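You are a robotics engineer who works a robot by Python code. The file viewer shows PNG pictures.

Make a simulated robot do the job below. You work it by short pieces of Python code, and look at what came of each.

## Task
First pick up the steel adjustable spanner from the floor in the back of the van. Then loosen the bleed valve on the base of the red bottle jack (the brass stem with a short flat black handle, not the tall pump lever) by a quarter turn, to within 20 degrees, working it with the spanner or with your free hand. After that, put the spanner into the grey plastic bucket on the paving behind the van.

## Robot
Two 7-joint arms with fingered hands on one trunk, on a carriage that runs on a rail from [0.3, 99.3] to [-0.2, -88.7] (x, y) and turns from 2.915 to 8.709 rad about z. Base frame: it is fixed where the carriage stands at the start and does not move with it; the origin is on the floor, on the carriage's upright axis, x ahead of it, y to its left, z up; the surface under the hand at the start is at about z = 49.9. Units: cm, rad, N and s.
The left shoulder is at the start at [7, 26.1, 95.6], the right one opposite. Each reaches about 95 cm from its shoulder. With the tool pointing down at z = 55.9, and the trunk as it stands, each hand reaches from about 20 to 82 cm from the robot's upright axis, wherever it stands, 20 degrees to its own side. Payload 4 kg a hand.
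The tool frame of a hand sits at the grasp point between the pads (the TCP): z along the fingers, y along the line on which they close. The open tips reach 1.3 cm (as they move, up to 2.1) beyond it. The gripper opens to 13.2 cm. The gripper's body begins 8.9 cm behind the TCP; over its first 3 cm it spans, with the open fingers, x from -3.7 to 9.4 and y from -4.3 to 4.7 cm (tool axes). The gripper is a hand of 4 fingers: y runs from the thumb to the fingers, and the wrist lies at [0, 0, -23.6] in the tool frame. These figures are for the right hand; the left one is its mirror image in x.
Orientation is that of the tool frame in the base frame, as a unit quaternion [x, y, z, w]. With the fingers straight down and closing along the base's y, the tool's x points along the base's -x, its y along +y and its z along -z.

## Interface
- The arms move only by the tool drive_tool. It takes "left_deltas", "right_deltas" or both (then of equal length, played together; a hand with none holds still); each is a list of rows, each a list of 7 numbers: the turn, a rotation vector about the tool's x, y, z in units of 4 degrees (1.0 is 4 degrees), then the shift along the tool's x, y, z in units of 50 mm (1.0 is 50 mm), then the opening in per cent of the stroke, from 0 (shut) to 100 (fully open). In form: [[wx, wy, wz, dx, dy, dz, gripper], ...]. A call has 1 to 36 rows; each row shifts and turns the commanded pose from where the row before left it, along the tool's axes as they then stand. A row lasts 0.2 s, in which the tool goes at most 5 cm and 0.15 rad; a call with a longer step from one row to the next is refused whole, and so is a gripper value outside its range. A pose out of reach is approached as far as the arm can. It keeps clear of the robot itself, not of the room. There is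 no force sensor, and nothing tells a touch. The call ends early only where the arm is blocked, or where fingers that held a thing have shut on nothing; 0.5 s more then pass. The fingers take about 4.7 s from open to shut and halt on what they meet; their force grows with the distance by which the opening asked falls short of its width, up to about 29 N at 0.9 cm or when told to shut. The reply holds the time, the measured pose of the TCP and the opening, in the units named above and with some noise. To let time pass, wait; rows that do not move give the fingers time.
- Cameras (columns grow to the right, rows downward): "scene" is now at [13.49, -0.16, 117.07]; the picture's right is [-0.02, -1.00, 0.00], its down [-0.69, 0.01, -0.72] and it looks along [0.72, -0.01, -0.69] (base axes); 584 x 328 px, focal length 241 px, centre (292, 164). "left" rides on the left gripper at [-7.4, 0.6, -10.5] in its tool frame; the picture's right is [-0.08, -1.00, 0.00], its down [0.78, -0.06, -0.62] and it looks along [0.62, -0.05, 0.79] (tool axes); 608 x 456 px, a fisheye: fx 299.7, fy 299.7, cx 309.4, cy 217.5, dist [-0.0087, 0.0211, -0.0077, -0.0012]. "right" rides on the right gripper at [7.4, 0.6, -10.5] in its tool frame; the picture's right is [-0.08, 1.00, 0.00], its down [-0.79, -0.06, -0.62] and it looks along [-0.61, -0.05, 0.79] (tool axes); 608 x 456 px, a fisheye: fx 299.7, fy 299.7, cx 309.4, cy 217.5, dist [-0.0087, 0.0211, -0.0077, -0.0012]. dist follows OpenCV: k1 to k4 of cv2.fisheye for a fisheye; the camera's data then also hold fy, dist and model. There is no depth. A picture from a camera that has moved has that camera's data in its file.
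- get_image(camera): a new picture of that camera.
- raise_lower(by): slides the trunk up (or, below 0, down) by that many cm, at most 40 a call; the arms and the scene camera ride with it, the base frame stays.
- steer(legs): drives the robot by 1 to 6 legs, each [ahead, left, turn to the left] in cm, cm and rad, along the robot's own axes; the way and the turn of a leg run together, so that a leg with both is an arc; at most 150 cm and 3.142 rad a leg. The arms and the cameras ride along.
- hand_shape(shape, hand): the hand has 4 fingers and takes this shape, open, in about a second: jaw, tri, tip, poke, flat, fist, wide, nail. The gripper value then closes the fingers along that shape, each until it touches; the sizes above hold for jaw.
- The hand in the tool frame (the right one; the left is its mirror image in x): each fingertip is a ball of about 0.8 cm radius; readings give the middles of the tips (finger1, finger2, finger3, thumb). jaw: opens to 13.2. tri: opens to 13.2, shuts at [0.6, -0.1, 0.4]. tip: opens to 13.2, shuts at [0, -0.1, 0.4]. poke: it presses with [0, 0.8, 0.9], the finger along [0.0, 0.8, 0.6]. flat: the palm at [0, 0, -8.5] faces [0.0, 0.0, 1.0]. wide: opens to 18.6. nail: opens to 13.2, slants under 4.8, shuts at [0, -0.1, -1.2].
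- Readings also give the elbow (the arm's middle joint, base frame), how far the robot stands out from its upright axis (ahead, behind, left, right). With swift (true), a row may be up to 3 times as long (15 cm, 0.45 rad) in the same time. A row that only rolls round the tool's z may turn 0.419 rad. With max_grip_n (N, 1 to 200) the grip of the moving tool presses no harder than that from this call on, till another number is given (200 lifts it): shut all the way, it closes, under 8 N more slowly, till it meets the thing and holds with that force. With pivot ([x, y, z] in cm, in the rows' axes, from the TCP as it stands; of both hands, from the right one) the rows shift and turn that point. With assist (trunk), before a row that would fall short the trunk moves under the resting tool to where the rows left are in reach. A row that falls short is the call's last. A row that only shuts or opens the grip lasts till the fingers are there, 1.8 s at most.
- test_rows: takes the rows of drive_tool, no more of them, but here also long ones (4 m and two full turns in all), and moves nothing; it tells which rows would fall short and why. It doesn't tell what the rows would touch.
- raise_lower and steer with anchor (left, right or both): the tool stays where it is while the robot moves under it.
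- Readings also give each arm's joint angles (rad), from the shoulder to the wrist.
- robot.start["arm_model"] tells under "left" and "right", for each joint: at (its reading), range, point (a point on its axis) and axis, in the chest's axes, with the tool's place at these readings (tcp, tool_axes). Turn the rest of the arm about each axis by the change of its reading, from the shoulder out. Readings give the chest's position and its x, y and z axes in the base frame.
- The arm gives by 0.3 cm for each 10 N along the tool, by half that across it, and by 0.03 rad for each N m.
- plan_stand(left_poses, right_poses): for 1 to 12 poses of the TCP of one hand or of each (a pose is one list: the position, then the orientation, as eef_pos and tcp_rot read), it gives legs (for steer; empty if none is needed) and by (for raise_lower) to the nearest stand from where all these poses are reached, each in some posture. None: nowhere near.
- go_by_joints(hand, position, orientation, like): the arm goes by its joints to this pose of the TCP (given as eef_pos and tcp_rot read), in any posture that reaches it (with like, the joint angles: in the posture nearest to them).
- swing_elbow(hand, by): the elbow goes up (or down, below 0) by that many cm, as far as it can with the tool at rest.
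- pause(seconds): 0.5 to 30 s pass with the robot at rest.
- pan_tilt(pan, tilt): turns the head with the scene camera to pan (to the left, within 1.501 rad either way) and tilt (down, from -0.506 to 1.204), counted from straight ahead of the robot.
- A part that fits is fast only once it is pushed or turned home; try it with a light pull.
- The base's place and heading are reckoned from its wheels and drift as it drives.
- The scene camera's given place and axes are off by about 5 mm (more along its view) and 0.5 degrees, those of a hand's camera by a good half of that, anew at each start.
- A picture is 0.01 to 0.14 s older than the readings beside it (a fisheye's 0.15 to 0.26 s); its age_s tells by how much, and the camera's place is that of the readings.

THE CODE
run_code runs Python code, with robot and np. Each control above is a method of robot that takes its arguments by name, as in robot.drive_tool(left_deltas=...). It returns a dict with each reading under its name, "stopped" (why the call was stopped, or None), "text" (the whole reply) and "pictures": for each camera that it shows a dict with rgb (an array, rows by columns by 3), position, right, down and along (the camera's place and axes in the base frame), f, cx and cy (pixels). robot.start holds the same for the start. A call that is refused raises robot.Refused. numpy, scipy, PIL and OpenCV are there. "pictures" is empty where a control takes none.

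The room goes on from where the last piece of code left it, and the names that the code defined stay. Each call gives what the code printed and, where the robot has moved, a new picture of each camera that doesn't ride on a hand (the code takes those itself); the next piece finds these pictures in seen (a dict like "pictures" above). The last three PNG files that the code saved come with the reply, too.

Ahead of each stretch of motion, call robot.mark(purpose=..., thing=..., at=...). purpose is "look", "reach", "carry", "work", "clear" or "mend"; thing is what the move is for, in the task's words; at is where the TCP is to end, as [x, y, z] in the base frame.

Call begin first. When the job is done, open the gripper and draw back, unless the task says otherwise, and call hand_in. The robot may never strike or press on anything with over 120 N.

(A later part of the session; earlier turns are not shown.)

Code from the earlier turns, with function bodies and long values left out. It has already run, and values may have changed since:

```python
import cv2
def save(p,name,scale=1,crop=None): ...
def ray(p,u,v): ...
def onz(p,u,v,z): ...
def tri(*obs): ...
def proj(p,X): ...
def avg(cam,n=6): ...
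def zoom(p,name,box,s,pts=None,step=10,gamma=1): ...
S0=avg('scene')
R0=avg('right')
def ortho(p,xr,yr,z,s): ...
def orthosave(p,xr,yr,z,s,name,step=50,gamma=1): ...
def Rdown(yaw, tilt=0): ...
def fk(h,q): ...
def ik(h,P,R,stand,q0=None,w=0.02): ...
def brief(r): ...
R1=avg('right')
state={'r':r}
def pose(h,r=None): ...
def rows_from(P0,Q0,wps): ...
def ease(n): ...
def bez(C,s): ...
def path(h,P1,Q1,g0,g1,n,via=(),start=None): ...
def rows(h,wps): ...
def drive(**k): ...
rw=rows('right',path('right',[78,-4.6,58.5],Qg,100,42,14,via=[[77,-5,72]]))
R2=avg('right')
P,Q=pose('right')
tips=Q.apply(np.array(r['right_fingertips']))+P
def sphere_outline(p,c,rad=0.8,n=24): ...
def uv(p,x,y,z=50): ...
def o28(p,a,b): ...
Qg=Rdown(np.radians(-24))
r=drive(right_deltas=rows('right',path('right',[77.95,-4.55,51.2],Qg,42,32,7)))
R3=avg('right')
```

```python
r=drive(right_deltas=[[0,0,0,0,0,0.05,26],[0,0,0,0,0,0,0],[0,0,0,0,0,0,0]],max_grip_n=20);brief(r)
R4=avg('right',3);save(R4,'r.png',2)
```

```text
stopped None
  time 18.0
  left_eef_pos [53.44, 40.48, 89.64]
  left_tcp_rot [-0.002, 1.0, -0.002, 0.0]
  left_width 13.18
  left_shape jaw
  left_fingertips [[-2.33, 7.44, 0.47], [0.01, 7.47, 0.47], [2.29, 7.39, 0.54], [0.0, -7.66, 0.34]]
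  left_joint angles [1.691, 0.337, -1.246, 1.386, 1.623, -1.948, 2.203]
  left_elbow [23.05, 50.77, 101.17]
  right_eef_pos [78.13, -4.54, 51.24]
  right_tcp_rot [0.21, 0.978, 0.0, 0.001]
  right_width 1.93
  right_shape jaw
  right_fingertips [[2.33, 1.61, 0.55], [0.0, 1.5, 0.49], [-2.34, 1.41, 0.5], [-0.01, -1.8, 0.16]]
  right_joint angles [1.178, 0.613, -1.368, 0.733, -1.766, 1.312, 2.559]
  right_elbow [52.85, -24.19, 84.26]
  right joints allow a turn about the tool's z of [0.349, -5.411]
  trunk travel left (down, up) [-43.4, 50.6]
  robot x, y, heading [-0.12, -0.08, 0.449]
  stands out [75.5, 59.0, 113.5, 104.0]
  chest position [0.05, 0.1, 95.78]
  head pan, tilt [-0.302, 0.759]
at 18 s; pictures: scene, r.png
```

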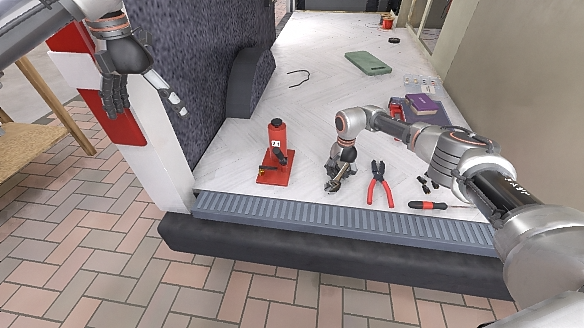

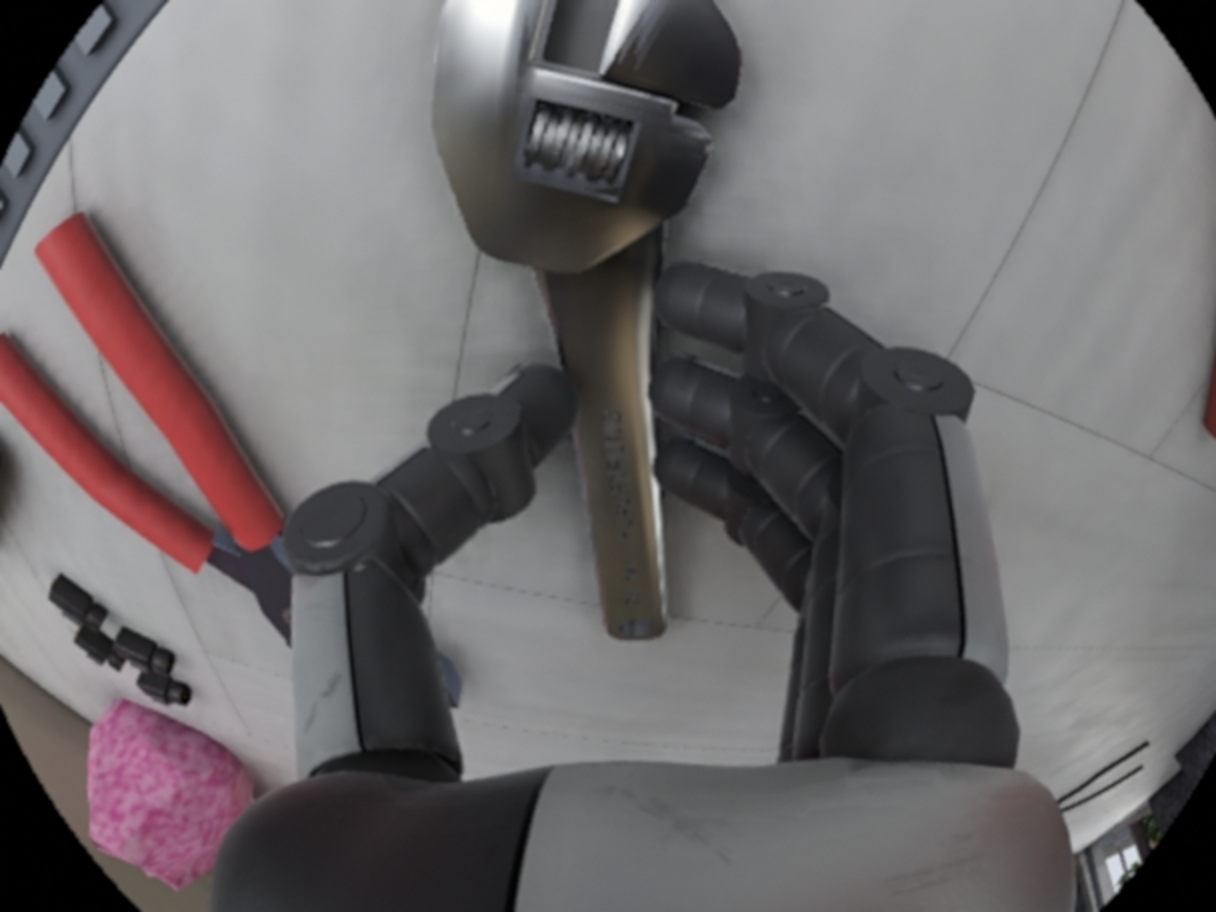

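```python
robot.mark(purpose='carry',thing='steel adjustable spanner',at=[78.1,-4.5,55.5])
r=drive(right_deltas=[[0,0,0,0,0,-d/5,0] for d in (0.4,0.8,1.0,1.2,0.9)]);brief(r)
R5=avg('right',3);save(R5,'r.png',2)
S4=avg('scene');zoom(S4,'s.png',(300,120,400,210),8)
```

```text
stopped None
  time 19.5
  left_eef_pos [53.48, 40.41, 89.69]
  left_tcp_rot [-0.003, 1.0, -0.002, -0.001]
  left_width 13.18
  left_shape jaw
  left_fingertips [[-2.33, 7.44, 0.47], [0.01, 7.47, 0.47], [2.29, 7.39, 0.54], [0.0, -7.66, 0.34]]
  left_joint angles [1.691, 0.337, -1.246, 1.384, 1.623, -1.948, 2.203]
  left_elbow [23.05, 50.77, 101.17]
  right_eef_pos [78.11, -4.46, 55.4]
  right_tcp_rot [0.21, 0.978, 0.0, 0.001]
  right_width 1.34
  right_shape jaw
  right_fingertips [[2.37, 1.28, 0.42], [-0.01, 0.93, 0.36], [-2.33, 1.04, 0.34], [-0.02, -1.22, 0.09]]
  right_joint angles [1.232, 0.654, -1.367, 0.819, -1.765, 1.382, 2.601]
  right_elbow [53.29, -25.89, 85.63]
  right joints allow a turn about the tool's z of [0.349, -5.585]
  trunk travel left (down, up) [-43.4, 50.6]
  robot x, y, heading [-0.12, -0.08, 0.449]
  stands out [75.5, 59.0, 113.5, 104.0]
  chest position [0.13, 0.1, 95.78]
  head pan, tilt [-0.302, 0.759]
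at 19 s; pictures: scene, r.png, s.png
```

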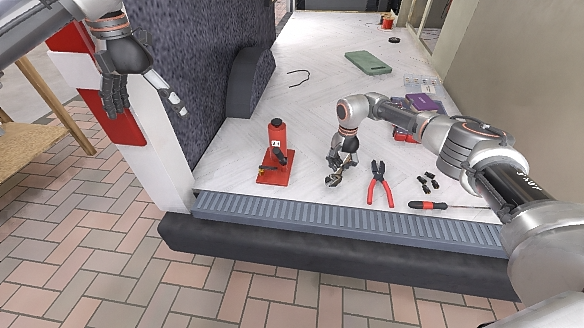

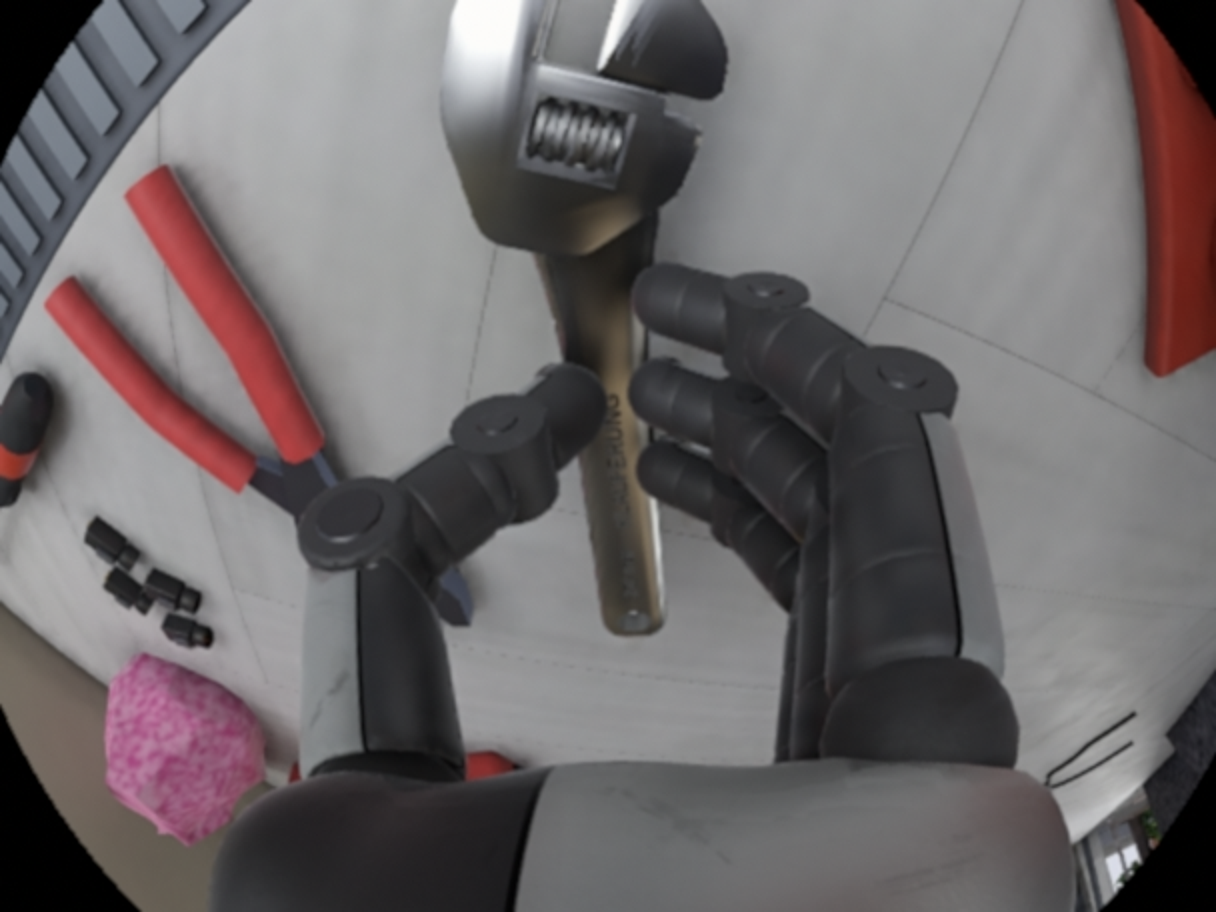

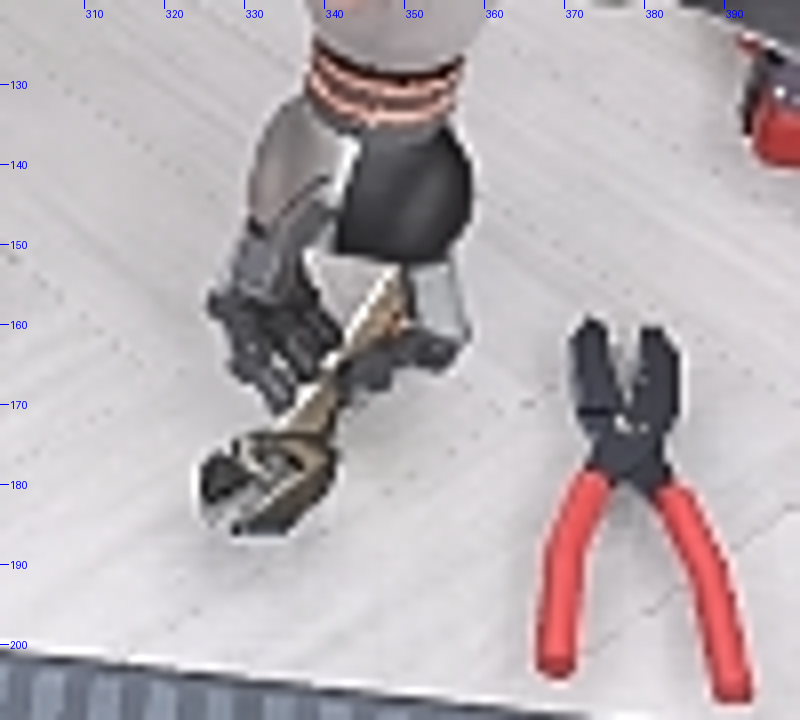

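```python
g=robot.get_image(camera='right');print(g['text'])
R6=avg('right',4);zoom(R6,'a.png',(200,0,440,330),3,step=20);zoom(R4,'b.png',(200,0,440,330),3,step=20)
```

```text
taken
at 19 s; pictures: a.png, b.png
```

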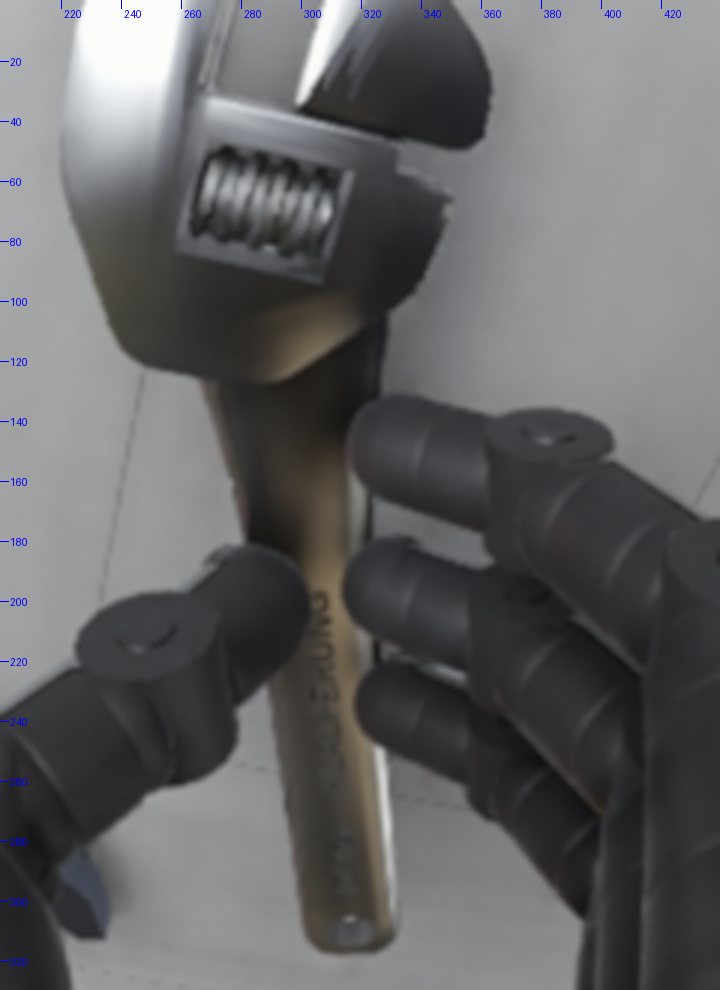

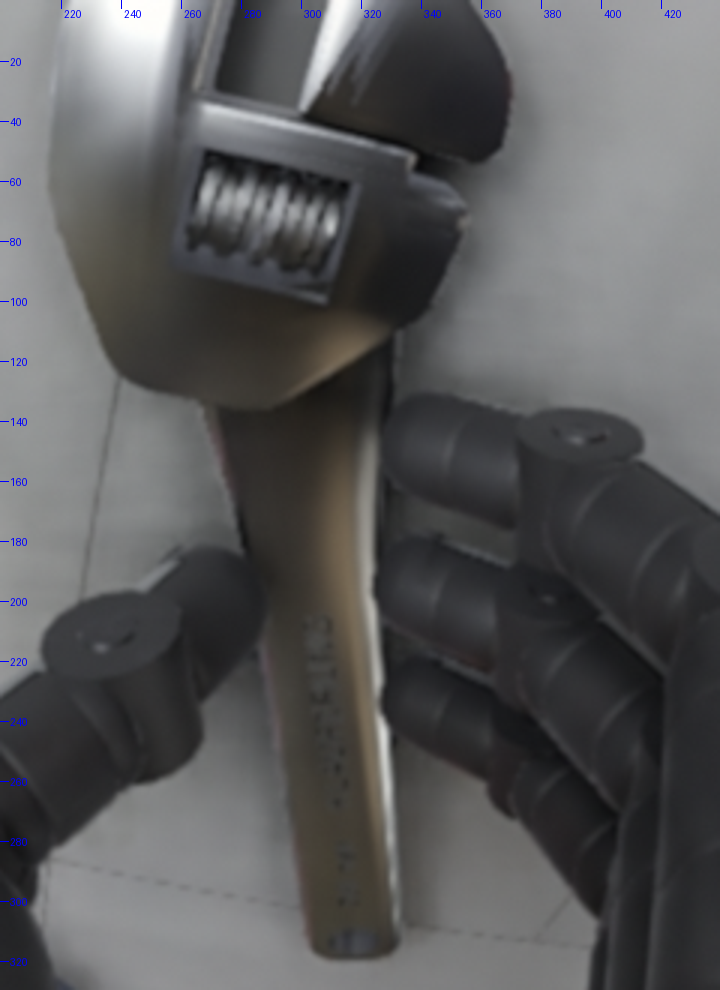

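```python
r=robot.pause(seconds=2.0);state['r']=r
print(r['right_width'],r['right_fingertips'],r['right_eef_pos'])
R7=avg('right',4);zoom(R7,'a.png',(240,110,400,270),6,step=20,gamma=0.55)
def shift(a,b,box):
    A=cv2.cvtColor(a['rgb'],cv2.COLOR_RGB2GRAY).astype(np.float32);B=cv2.cvtColor(b['rgb'],cv2.COLOR_RGB2GRAY).astype(np.float32)
    x0,y0,x1,y1=box;m=12
    up=lambda I:cv2.resize(I,None,fx=4,fy=4,interpolation=cv2.INTER_CUBIC)
    res=cv2.matchTemplate(up(B[y0-m:y1+m,x0-m:x1+m]),up(A[y0:y1,x0:x1]),cv2.TM_CCOEFF_NORMED)
    _,mx,_,l=cv2.minMaxLoc(res);return l[0]/4-m,l[1]/4-m,round(mx,2)
def slip(p): print('worm',shift(R6,p,(255,40,325,100)),'neck',shift(R6,p,(272,105,320,135)),'tail',shift(R6,p,(305,295,329,316)))
slip(R7);slip(R4)
```

```text
1.34 [[2.37, 1.28, 0.42], [-0.01, 0.93, 0.36], [-2.29, 1.07, 0.41], [-0.02, -1.22, 0.09]] [78.08, -4.45, 55.38]
worm (0.0, 0.0, 0.99) neck (0.0, 0.0, 1.0) tail (0.0, 0.0, 0.99)
worm (0.5, 3.0, 0.85) neck (8.5, 2.75, 0.94) tail (4.0, -0.25, 0.64)
at 21 s; pictures: scene, a.png
```

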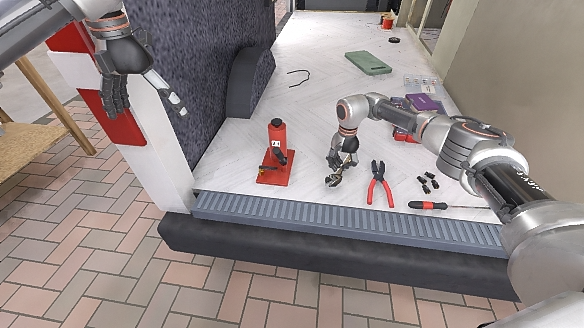

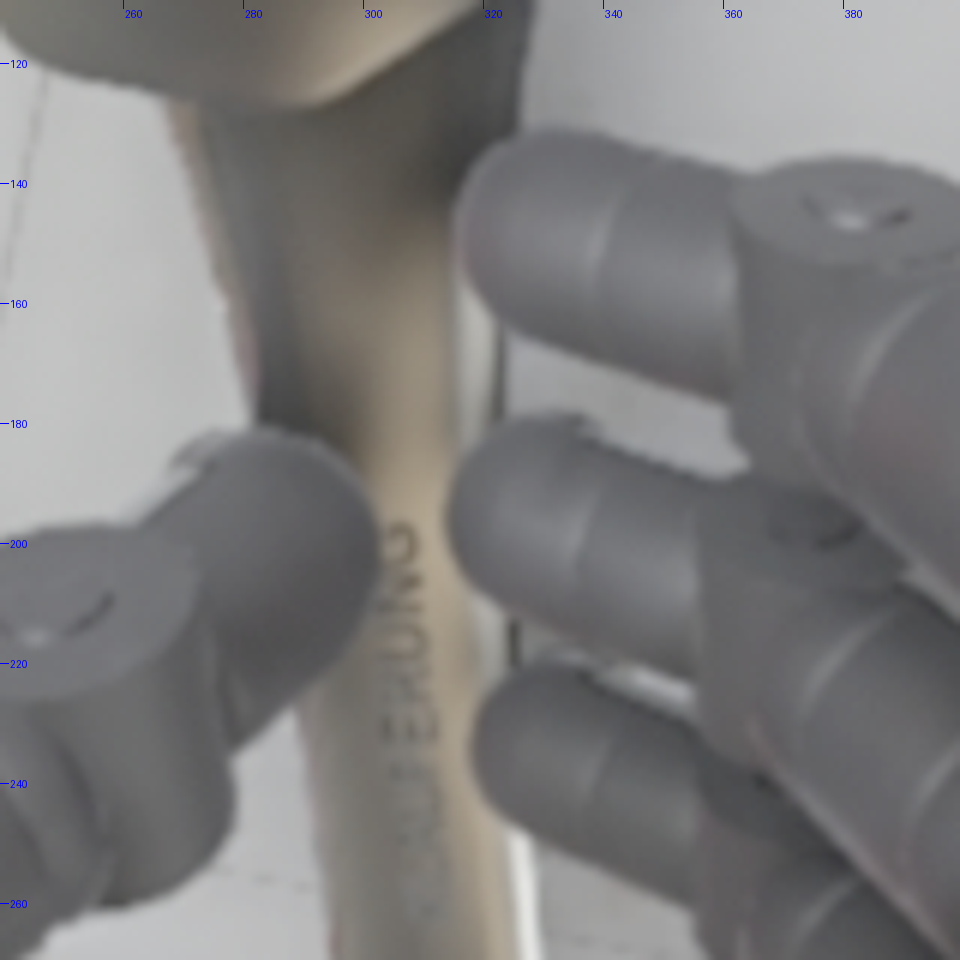

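```python
TH=np.array([0,-7.66,0.34])
QL=Rdown(0,0.27)
def tcp_for(th,Q): return np.array(th,float)-Q.apply(TH)
def segd(a,b,c):
    a,b,c=[np.array(v[:2],float) for v in (a,b,c)];t=np.clip((c-a)@(b-a)/((b-a)@(b-a)),0,1);return np.linalg.norm(a+t*(b-a)-c)
q0=state['r']['left_joint angles']
for st in [(0,0.45,95.7),(0,0,95.7),(0,-0.1,95.7),(-6,-0.1,95.7)]:
    for th in ([68.5,23,61],[72,20,54.8],[78.2,22.7,54.8]):
        q,e,p=ik('left',tcp_for(th,QL),QL,st,q0)
        print(st,th,q,round(e,2),p[3],p[4],round(np.linalg.norm(p[5]-p[1]),1),'pillar',round(min(segd(p[3],p[5],c) for c in ((54.4,50),(56.5,48))),1),round(min(segd(p[4],p[5],c) for c in ((54.4,50),(56.5,48))),1))
    q,e,p=ik('right',[66,-7,63],Qg,st,state['r']['right_joint angles']);print('  right',q,round(e,2),p[3])
lw=rows('left',path('left',tcp_for([68.5,23,61],QL),QL,100,100,18,via=[[55,31,84]]))
rw=rows('right',path('right',[66,-7,63],Qg,0,0,18,via=[[77,-4.5,63]]))
print(robot.test_rows(left_deltas=lw,right_deltas=rw)['text'])
```

```text
(0, 0.45, 95.7) [68.5, 23, 61] [ 1.33 -0.   -1.52  0.98  1.2  -1.25  2.14] 0.0 [28.97 39.35 86.94] [39.53 36.63 85.26] 68.3 pillar 15.3 15.3
(0, 0.45, 95.7) [72, 20, 54.8] [ 1.32 -0.34 -1.85  0.37  1.57 -1.    1.89] 0.75 [31.17 27.12 86.4 ] [41.85 27.34 83.67] 71.8 pillar 20.5 20.5
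(0, 0.45, 95.7) [78.2, 22.7, 54.8] [ 1.32 -0.31 -1.9   0.37  1.57 -0.84  1.89] 5.14 [31.07 28.32 86.19] [41.73 28.9  83.4 ] 71.8 pillar 18.4 18.4
  right [ 1.26  0.96 -1.36  1.52 -1.74  1.52  2.98] 0.0 [ 50.79 -36.44  89.01]
(0, 0, 95.7) [68.5, 23, 61] [ 1.17  0.78 -1.36  1.67  1.07 -1.35  2.47] 0.0 [33.75 50.   85.14] [42.81 43.85 83.77] 56.5 pillar 11.2 11.2
(0, 0, 95.7) [72, 20, 54.8] [ 1.13  0.61 -1.41  1.43  1.02 -1.24  2.43] 0.0 [36.37 45.07 82.43] [45.6  39.6  79.86] 61.3 pillar 12.8 12.8
(0, 0, 95.7) [78.2, 22.7, 54.8] [ 1.21  0.48 -1.44  1.05  1.15 -1.16  2.2 ] 0.0 [39.5  40.38 83.94] [49.71 37.27 81.15] 67.3 pillar 12.3 12.3
  right [ 1.36  0.22 -1.42  0.95 -1.8   1.53  2.71] 0.0 [ 43.33 -31.22  88.51]
(0, -0.1, 95.7) [68.5, 23, 61] [ 1.14  0.94 -1.36  1.78  1.08 -1.33  2.53] 0.0 [34.71 51.27 86.19] [43.46 44.75 84.51] 54.1 pillar 10.5 10.5
(0, -0.1, 95.7) [72, 20, 54.8] [ 1.09  0.78 -1.38  1.56  1.01 -1.24  2.49] 0.0 [37.45 46.65 82.89] [46.33 40.7  80.16] 58.8 pillar 11.8 11.7
(0, -0.1, 95.7) [78.2, 22.7, 54.8] [ 1.16  0.67 -1.4   1.23  1.12 -1.17  2.28] 0.0 [40.36 42.86 83.81] [50.29 38.97 81.  ] 64.9 pillar 10.7 10.7
  right [ 1.38  0.04 -1.43  0.77 -1.8   1.52  2.61] 0.0 [ 41.06 -28.84  88.9 ]
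(-6, -0.1, 95.7) [68.5, 23, 61] [ 1.15  1.04 -1.37  1.75  1.13 -1.27  2.41] 0.0 [32.46 47.69 87.53] [41.91 42.34 85.53] 55.0 pillar 12.2 12.2
(-6, -0.1, 95.7) [72, 20, 54.8] [ 1.09  0.87 -1.38  1.53  1.07 -1.19  2.39] 0.0 [35.67 43.34 83.96] [45.11 38.46 81.  ] 59.4 pillar 13.8 13.8
(-6, -0.1, 95.7) [78.2, 22.7, 54.8] [ 1.16  0.73 -1.39  1.18  1.18 -1.14  2.16] 0.0 [39.2  39.08 84.4 ] [49.51 36.39 81.51] 65.7 pillar 13.1 13.0
  right [ 1.38 -0.12 -1.42  0.6  -1.82  1.51  2.6 ] 0.0 [ 40.99 -28.71  89.33]
every row is in reach
left fingertips at the last pose, as now bent (base frame): [[70.7, 38.1, 61.5], [68.5, 38.1, 60.9], [66.3, 38.1, 60.3], [68.4, 23.1, 60.9]]
right fingertips at the last pose, as now bent (base frame): [[64.3, -4.9, 62.7], [66.3, -6.1, 62.7], [68.5, -7.0, 62.7], [65.4, -8.1, 63.0]]
at 21 s; pictures: scene
```

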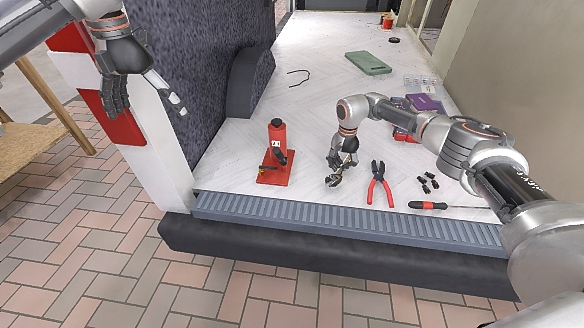

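```python
PH=tcp_for([68.5,23,61],QL)
robot.mark(purpose='reach',thing='bleed valve of the red bottle jack',at=[round(float(v),1) for v in PH])
lw=rows('left',path('left',PH,QL,100,100,17,via=[[55,31,84]]))
rw=rows('right',path('right',[70,-5.5,62],Rdown(np.radians(-28)),0,0,17,via=[[77,-4.5,61]]))
r=drive(left_deltas=lw,right_deltas=rw);brief(r)
R8=avg('right',3);slip(R8)
L2=avg('left');save(L2,'l.png',2);S5=avg('scene');zoom(S5,'s.png',(200,90,320,200),8)
```

```text
stopped None
  time 25.3
  left_eef_pos [68.72, 30.73, 61.12]
  left_tcp_rot [0.001, 0.991, 0.002, 0.134]
  left_width 13.18
  left_shape jaw
  left_fingertips [[-2.33, 7.44, 0.47], [0.01, 7.47, 0.47], [2.29, 7.39, 0.54], [0.0, -7.66, 0.34]]
  left_joint angles [1.344, -0.014, -1.553, 0.958, 1.225, -1.229, 2.131]
  left_elbow [29.16, 39.29, 87.34]
  right_eef_pos [70.0, -5.53, 61.95]
  right_tcp_rot [0.244, 0.97, 0.001, -0.002]
  right_width 1.34
  right_shape jaw
  right_fingertips [[2.37, 1.28, 0.42], [-0.01, 0.93, 0.36], [-2.29, 1.07, 0.41], [0.06, -1.11, 0.08]]
  right_joint angles [1.279, 0.874, -1.382, 1.326, -1.737, 1.492, 2.955]
  right_elbow [51.75, -33.55, 88.64]
  left joints allow a turn about the tool's z of [5.061, -0.873]
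  right joints allow a turn about the tool's z of [0.0, -5.934]
  trunk travel left (down, up) [-43.4, 50.6]
  robot x, y, heading [-0.12, -0.08, 0.449]
  stands out [81.7, 59.0, 113.5, 104.0]
  chest position [-0.01, -0.01, 95.75]
  head pan, tilt [-0.302, 0.759]
worm (0.25, 0.0, 0.93) neck (0.75, -0.25, 0.98) tail (1.0, -0.5, 0.8)
at 25 s; pictures: scene, l.png, s.png
```

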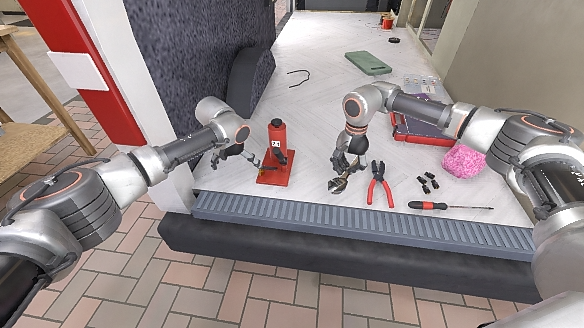

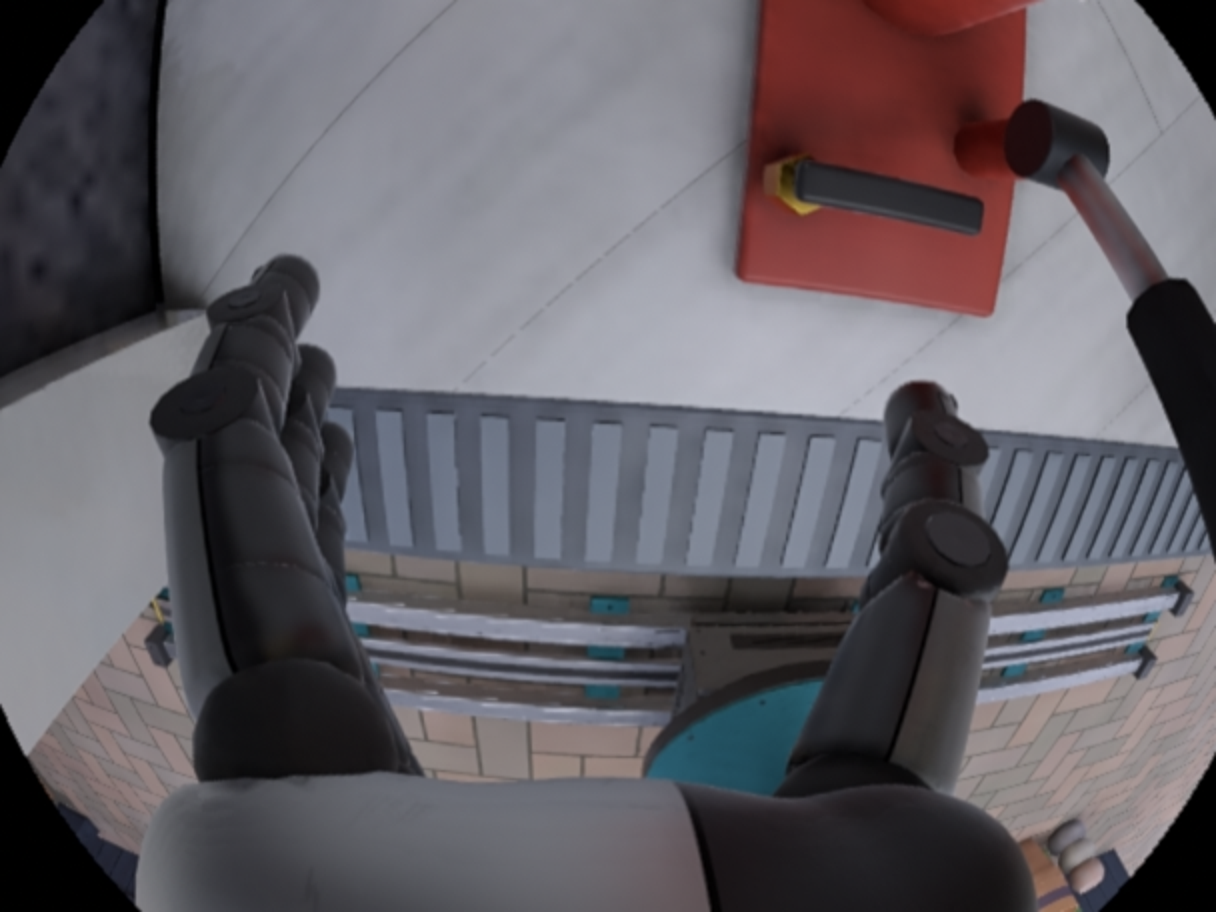

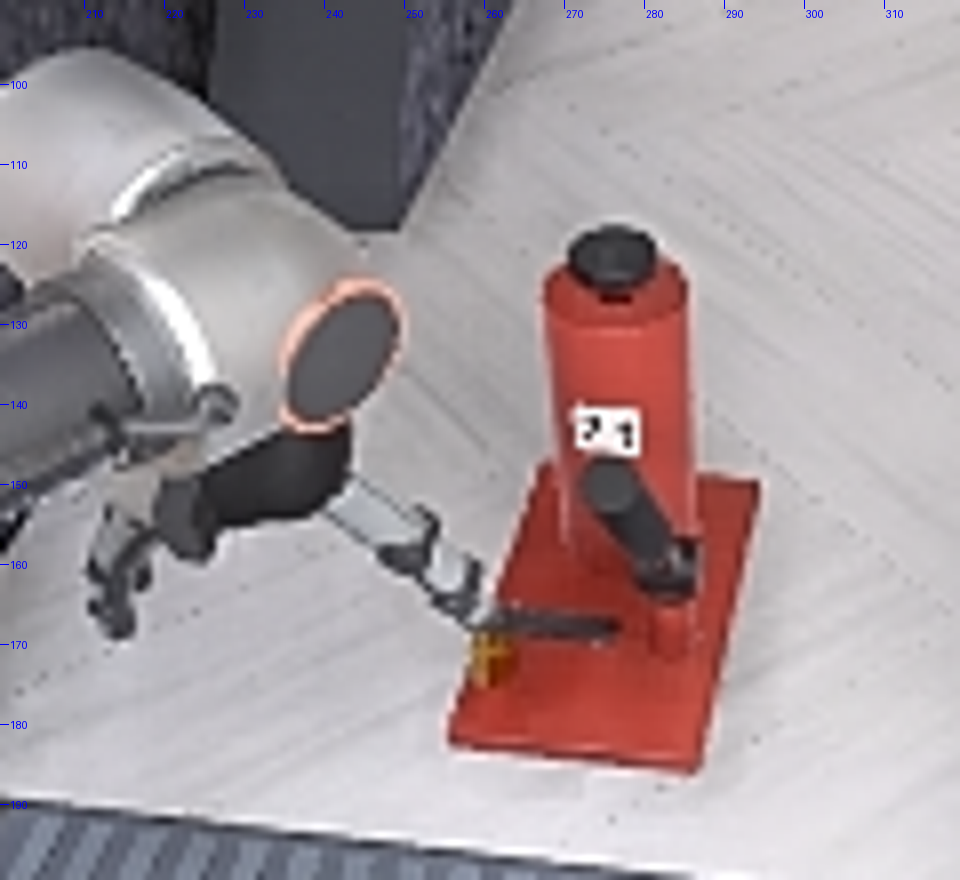

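```python
zoom(L2,'l.png',(360,40,570,170),6,gamma=0.7)
zoom(R8,'r.png',(200,0,440,330),3,step=20)
save(R8,'r2.png',2)
```

```text
at 25 s; pictures: l.png, r.png, r2.png
```

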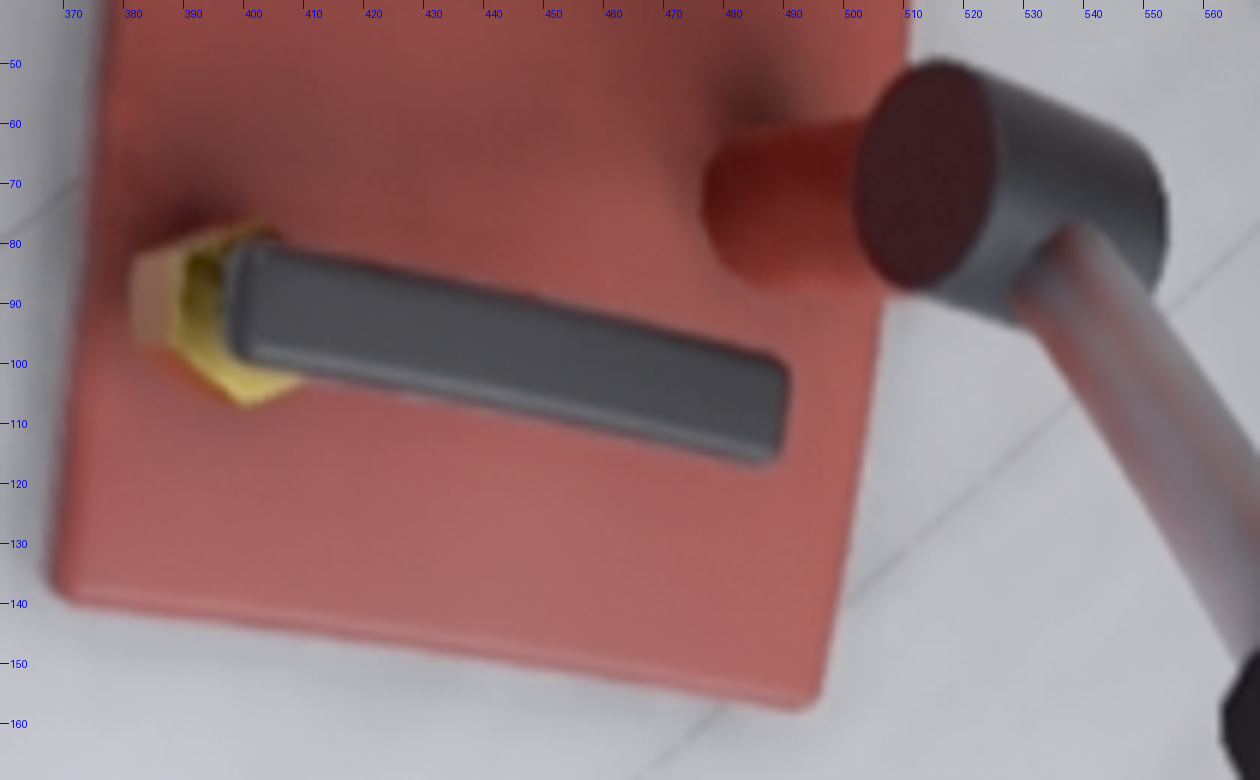

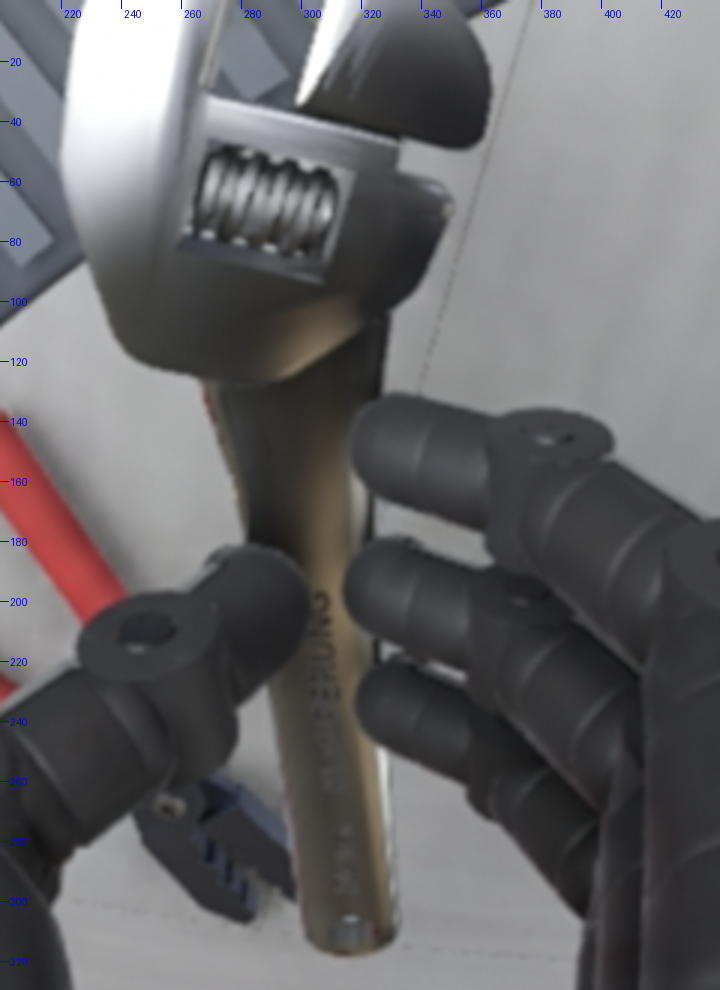

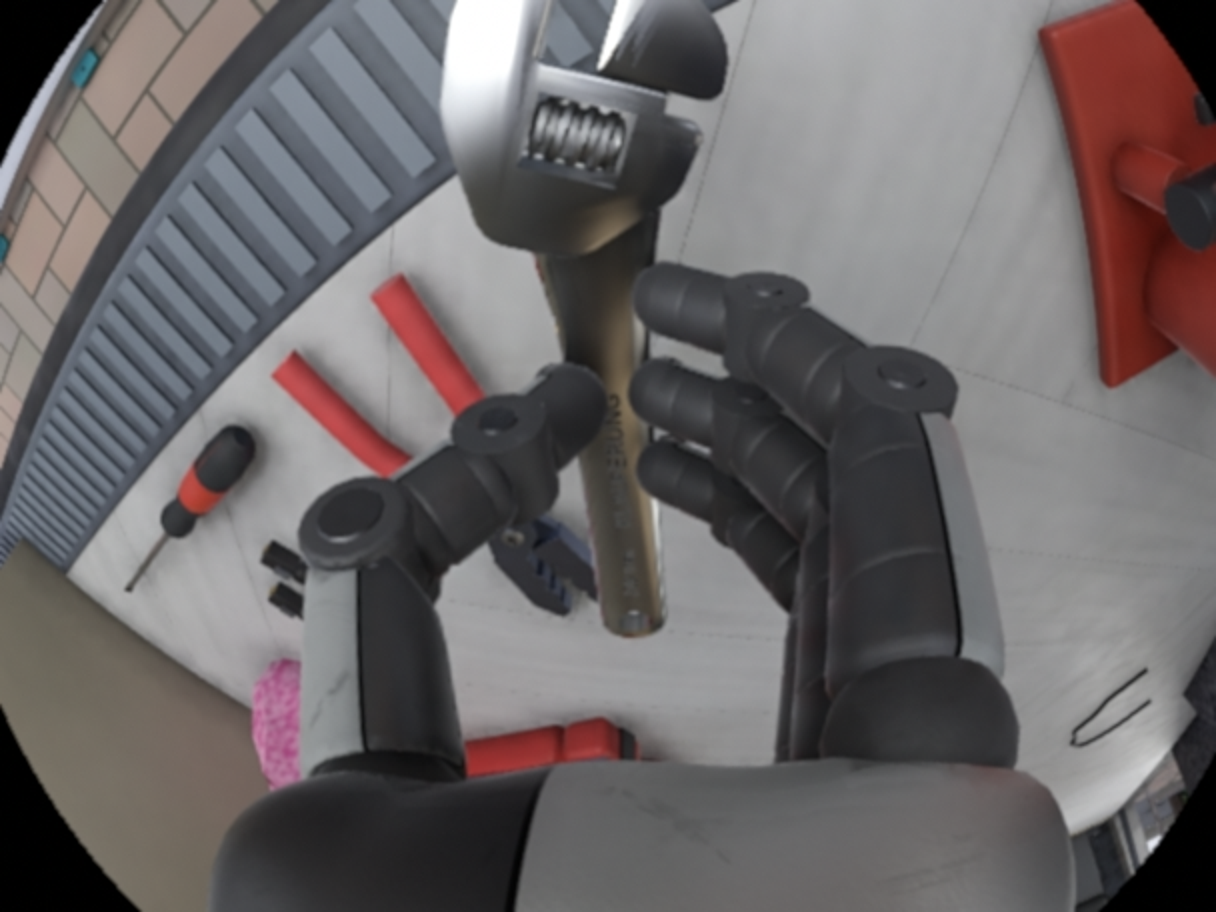

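```python
print('tip top',tri((L2,490,108),(R0,504.5,130)),tri((L2,490,108),(S0,237.3,172.3)),tri((L2,490,108),(R8,602,54)))
print('root top',tri((L2,400,89),(S0,217.5,172.3)))
print('base near right',tri((L2,495.5,158),(R0,473,96)),tri((L2,495.5,158),(R8,526,14)))
print('base near left',tri((L2,369.5,139.5),(R0,529,102)))
zt=55.0
for z in (54.6,55.0,55.4):
    a=onz(L2,399,89,z);b=onz(L2,490.5,108,z);print(z,a,b,np.degrees(np.arctan2(*(b-a)[[1,0]])),np.linalg.norm(onz(L2,450,89,z)-onz(L2,447,110,z)))
for z in (51.2,51.5): print('hex bottom left face',onz(L2,381.5,82,z),onz(L2,381.5,96,z))
for z in (52.5,53): print('hex top',onz(L2,389,82,z),onz(L2,389,98,z),onz(L2,401,107,z),onz(L2,403,76,z))
print('pump foot left',onz(L2,476.5,73,51.3),'hub',[onz(L2,513.5,69,z) for z in (56,57,58)],[onz(R8,594,106,z) for z in (56,57,58)])
print('cyl',onz(L2,433,0,51.3),onz(L2,465,17,51.3))
a=onz(L2,372,140,51.3);b=onz(L2,492,158,51.3);print('base edge',np.degrees(np.arctan2(*(b-a)[[1,0]])))
orthosave(L2,(62,88),(10,40),55,32,'a.png',2)
```

```text
tip top (array([74.22, 18.46, 54.54]), [0.14, 0.14]) (array([74.48, 18.45, 54.9 ]), [0.22, 0.22]) (array([74.24, 18.56, 54.7 ]), [0.11, 0.11])
root top (array([74.41, 25.44, 55.24]), [0.16, 0.16])
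base near right (array([70.21, 13.98, 50.26]), [0.17, 0.17]) (array([70.31, 14.29, 50.69]), [0.12, 0.12])
base near left (array([70.24, 26.04, 50.23]), [0.12, 0.12])
54.6 [74.35 25.43 54.6 ] [74.36 18.4  54.6 ] -89.8825546708602 1.4475337348295263
55.0 [74.32 25.56 55.  ] [74.33 18.68 55.  ] -89.88255467086029 1.4166035268203452
55.4 [74.29 25.68 55.4 ] [74.3  18.95 55.4 ] -89.88255467086026 1.3856733188111783
hex bottom left face [74.91 25.77 51.2 ] [73.86 25.67 51.2 ]
hex bottom left face [74.88 25.85 51.5 ] [73.84 25.74 51.5 ]
hex top [74.88 25.56 52.5 ] [73.74 25.44 52.5 ] [73.23 24.49 52.5 ] [75.47 24.58 52.5 ]
hex top [74.84 25.7  53.  ] [73.73 25.58 53.  ] [73.22 24.65 53.  ] [75.42 24.74 53.  ]
pump foot left [77.16 17.94 51.3 ] hub [array([77.33, 17.8 , 56.  ]), array([77.09, 18.58, 57.  ]), array([76.84, 19.35, 58.  ])] [array([77.16, 15.36, 56.  ]), array([76.35, 14.33, 57.  ]), array([75.54, 13.31, 58.  ])]
cyl [82.27 22.23 51.3 ] [81.59 19.38 51.3 ]
base edge -90.17481704023702
at 25 s; pictures: a.png
```

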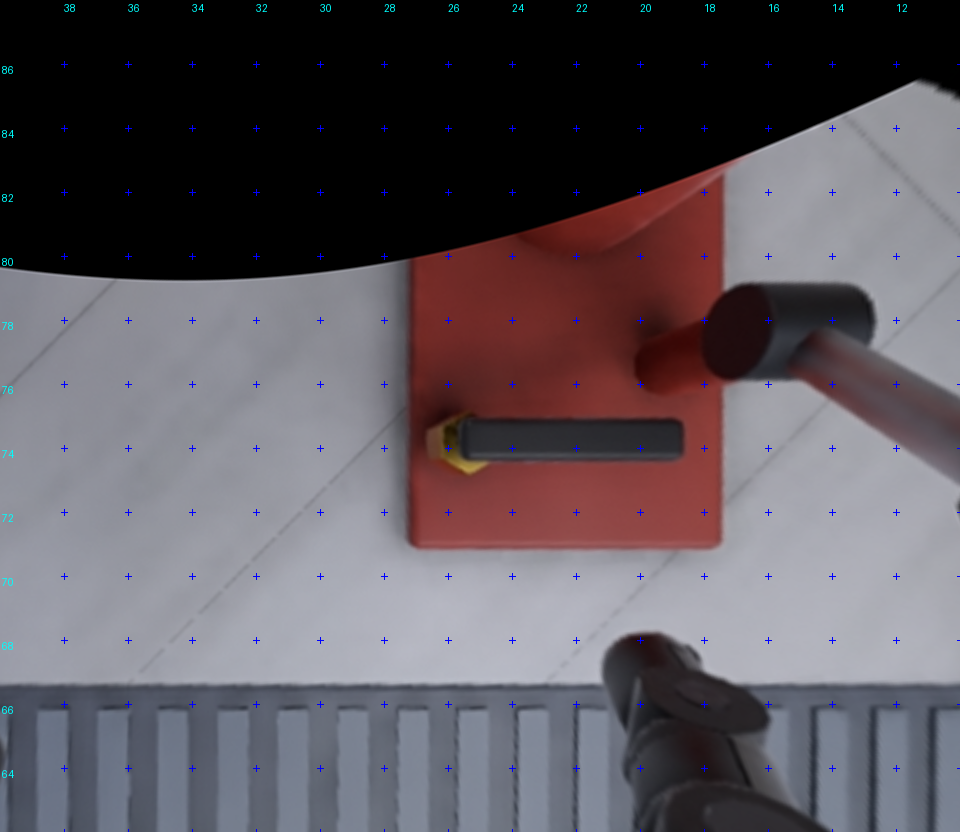

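```python
r=robot.steer(legs=[[0,0,-0.43]],anchor='both');state['r']=r;brief(r)
R9=avg('right',3);slip(R9)
L3=avg('left');orthosave(L3,(62,88),(10,40),54.75,32,'a.png',2)
print(shift(L2,L3,(385,70,495,125)))
```

```text
stopped None
  time 29.4
  left_eef_pos [68.47, 31.01, 61.31]
  left_tcp_rot [0.001, 0.991, 0.0, 0.136]
  left_width 13.18
  left_shape jaw
  left_fingertips [[-2.33, 7.44, 0.47], [0.01, 7.47, 0.47], [2.29, 7.39, 0.54], [0.0, -7.66, 0.34]]
  left_joint angles [1.297, 0.757, -1.539, 1.648, 1.141, -1.26, 2.496]
  left_elbow [33.85, 50.42, 87.91]
  right_eef_pos [70.01, -5.21, 62.07]
  right_tcp_rot [0.243, 0.97, 0.0, -0.002]
  right_width 1.33
  right_shape jaw
  right_fingertips [[2.37, 1.28, 0.42], [-0.01, 0.93, 0.36], [-2.29, 1.07, 0.41], [0.06, -1.11, 0.08]]
  right_joint angles [1.37, 0.11, -1.41, 0.668, -1.798, 1.503, 2.635]
  right_elbow [44.4, -26.1, 88.55]
  trunk travel left (down, up) [-43.4, 50.6]
  robot x, y, heading [-0.19, -0.04, 0.027]
  stands out [77.9, 21.8, 120.6, 110.0]
  chest position [0.01, -0.01, 95.69]
  head pan, tilt [-0.3, 0.759]
worm (0.25, 0.0, 0.94) neck (0.75, -0.25, 0.98) tail (1.25, -0.5, 0.75)
(2.5, 1.0, 0.99)
at 29 s; pictures: scene, a.png
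```

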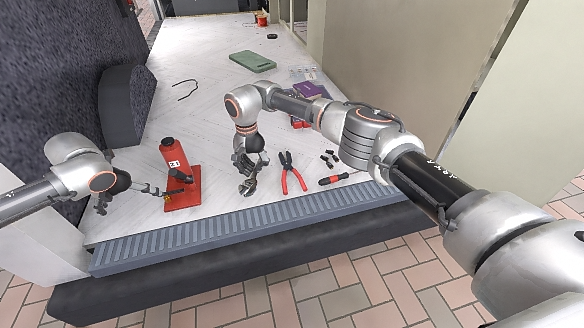

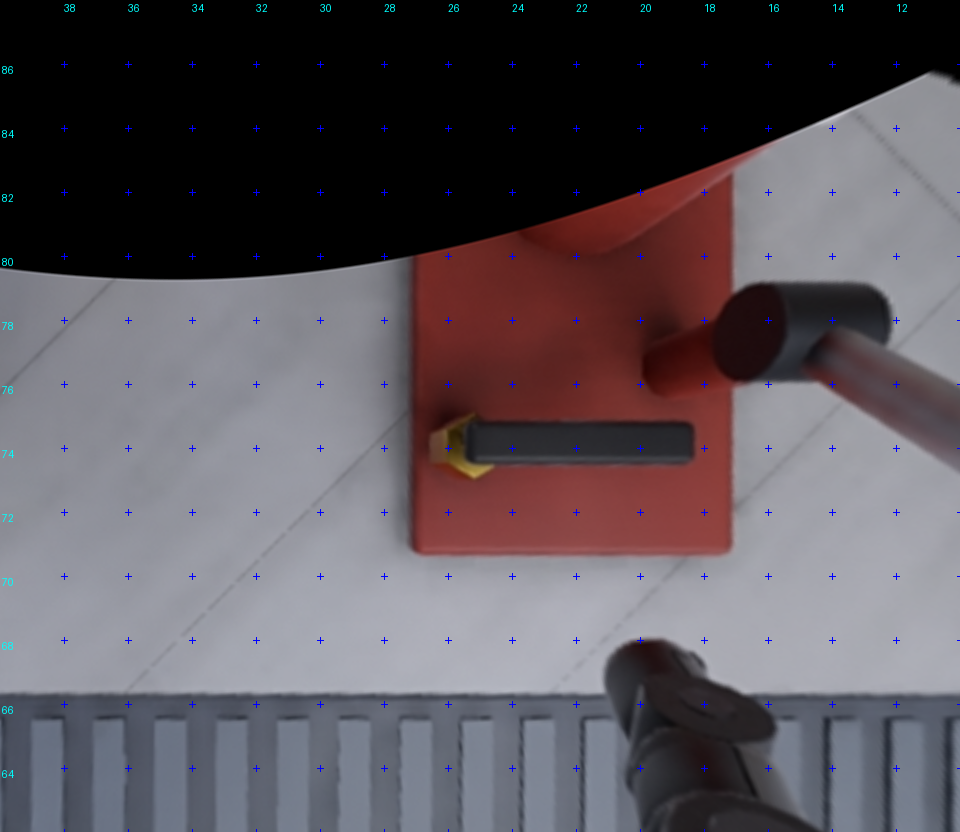

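```python
ST=np.array([74.28,24.55]);ZT=54.2
def thumb_at(deg,rad=4.3,off=1.6):
    a=np.radians(-90+deg);u=np.array([np.cos(a),np.sin(a)]);n=np.array([-u[1],u[0]])
    return np.r_[ST+rad*u-off*n,ZT]
PA=tcp_for(thumb_at(0,off=2.1),QL)
wp=path('left',PA,QL,100,100,8,via=[tcp_for([69.8,21.2,55.5],QL)])
arc=[(tcp_for(thumb_at(d),QL),QL,100) for d in np.arange(0,91,10)]
print(robot.test_rows(left_deltas=rows('left',wp+arc))['text'])
robot.mark(purpose='reach',thing='bleed valve of the red bottle jack',at=[round(float(v),1) for v in PA])
r=drive(left_deltas=rows('left',wp));brief(r)
L4=avg('left');save(L4,'l.png',2);orthosave(L4,(62,88),(10,40),54.75,32,'a.png',2)
P,Q=pose('left');print(Q.apply(r['left_fingertips'][3])+P)
```

```text
every row is in reach
left fingertips at the last pose, as now bent (base frame): [[80.9, 38.0, 54.6], [78.6, 38.0, 54.0], [76.4, 38.0, 53.4], [78.6, 23.0, 54.1]]
stopped None
  time 31.4
  left_eef_pos [72.15, 27.94, 54.42]
  left_tcp_rot [0.001, 0.991, 0.0, 0.136]
  left_width 13.18
  left_shape jaw
  left_fingertips [[-2.33, 7.44, 0.47], [0.01, 7.47, 0.47], [2.29, 7.39, 0.54], [0.0, -7.66, 0.34]]
  left_joint angles [1.211, 0.583, -1.552, 1.388, 1.093, -1.159, 2.443]
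  left_elbow [36.74, 45.15, 84.22]
  right_eef_pos [70.0, -5.24, 62.07]
  right_tcp_rot [0.243, 0.97, 0.0, -0.002]
  right_width 1.33
  right_shape jaw
  right_fingertips [[2.37, 1.28, 0.42], [-0.01, 0.93, 0.36], [-2.29, 1.07, 0.41], [0.06, -1.11, 0.08]]
  right_joint angles [1.37, 0.11, -1.41, 0.67, -1.798, 1.503, 2.637]
  right_elbow [44.4, -26.1, 88.55]
  left joints allow a turn about the tool's z of [5.585, -1.571]
  trunk travel left (down, up) [-43.4, 50.6]
  robot x, y, heading [-0.19, -0.04, 0.027]
  stands out [79.1, 21.8, 120.6, 110.0]
  chest position [0.01, -0.02, 95.7]
  head pan, tilt [-0.302, 0.759]
[72.23 20.28 54.09]
at 31 s; pictures: scene, l.png, a.png
```

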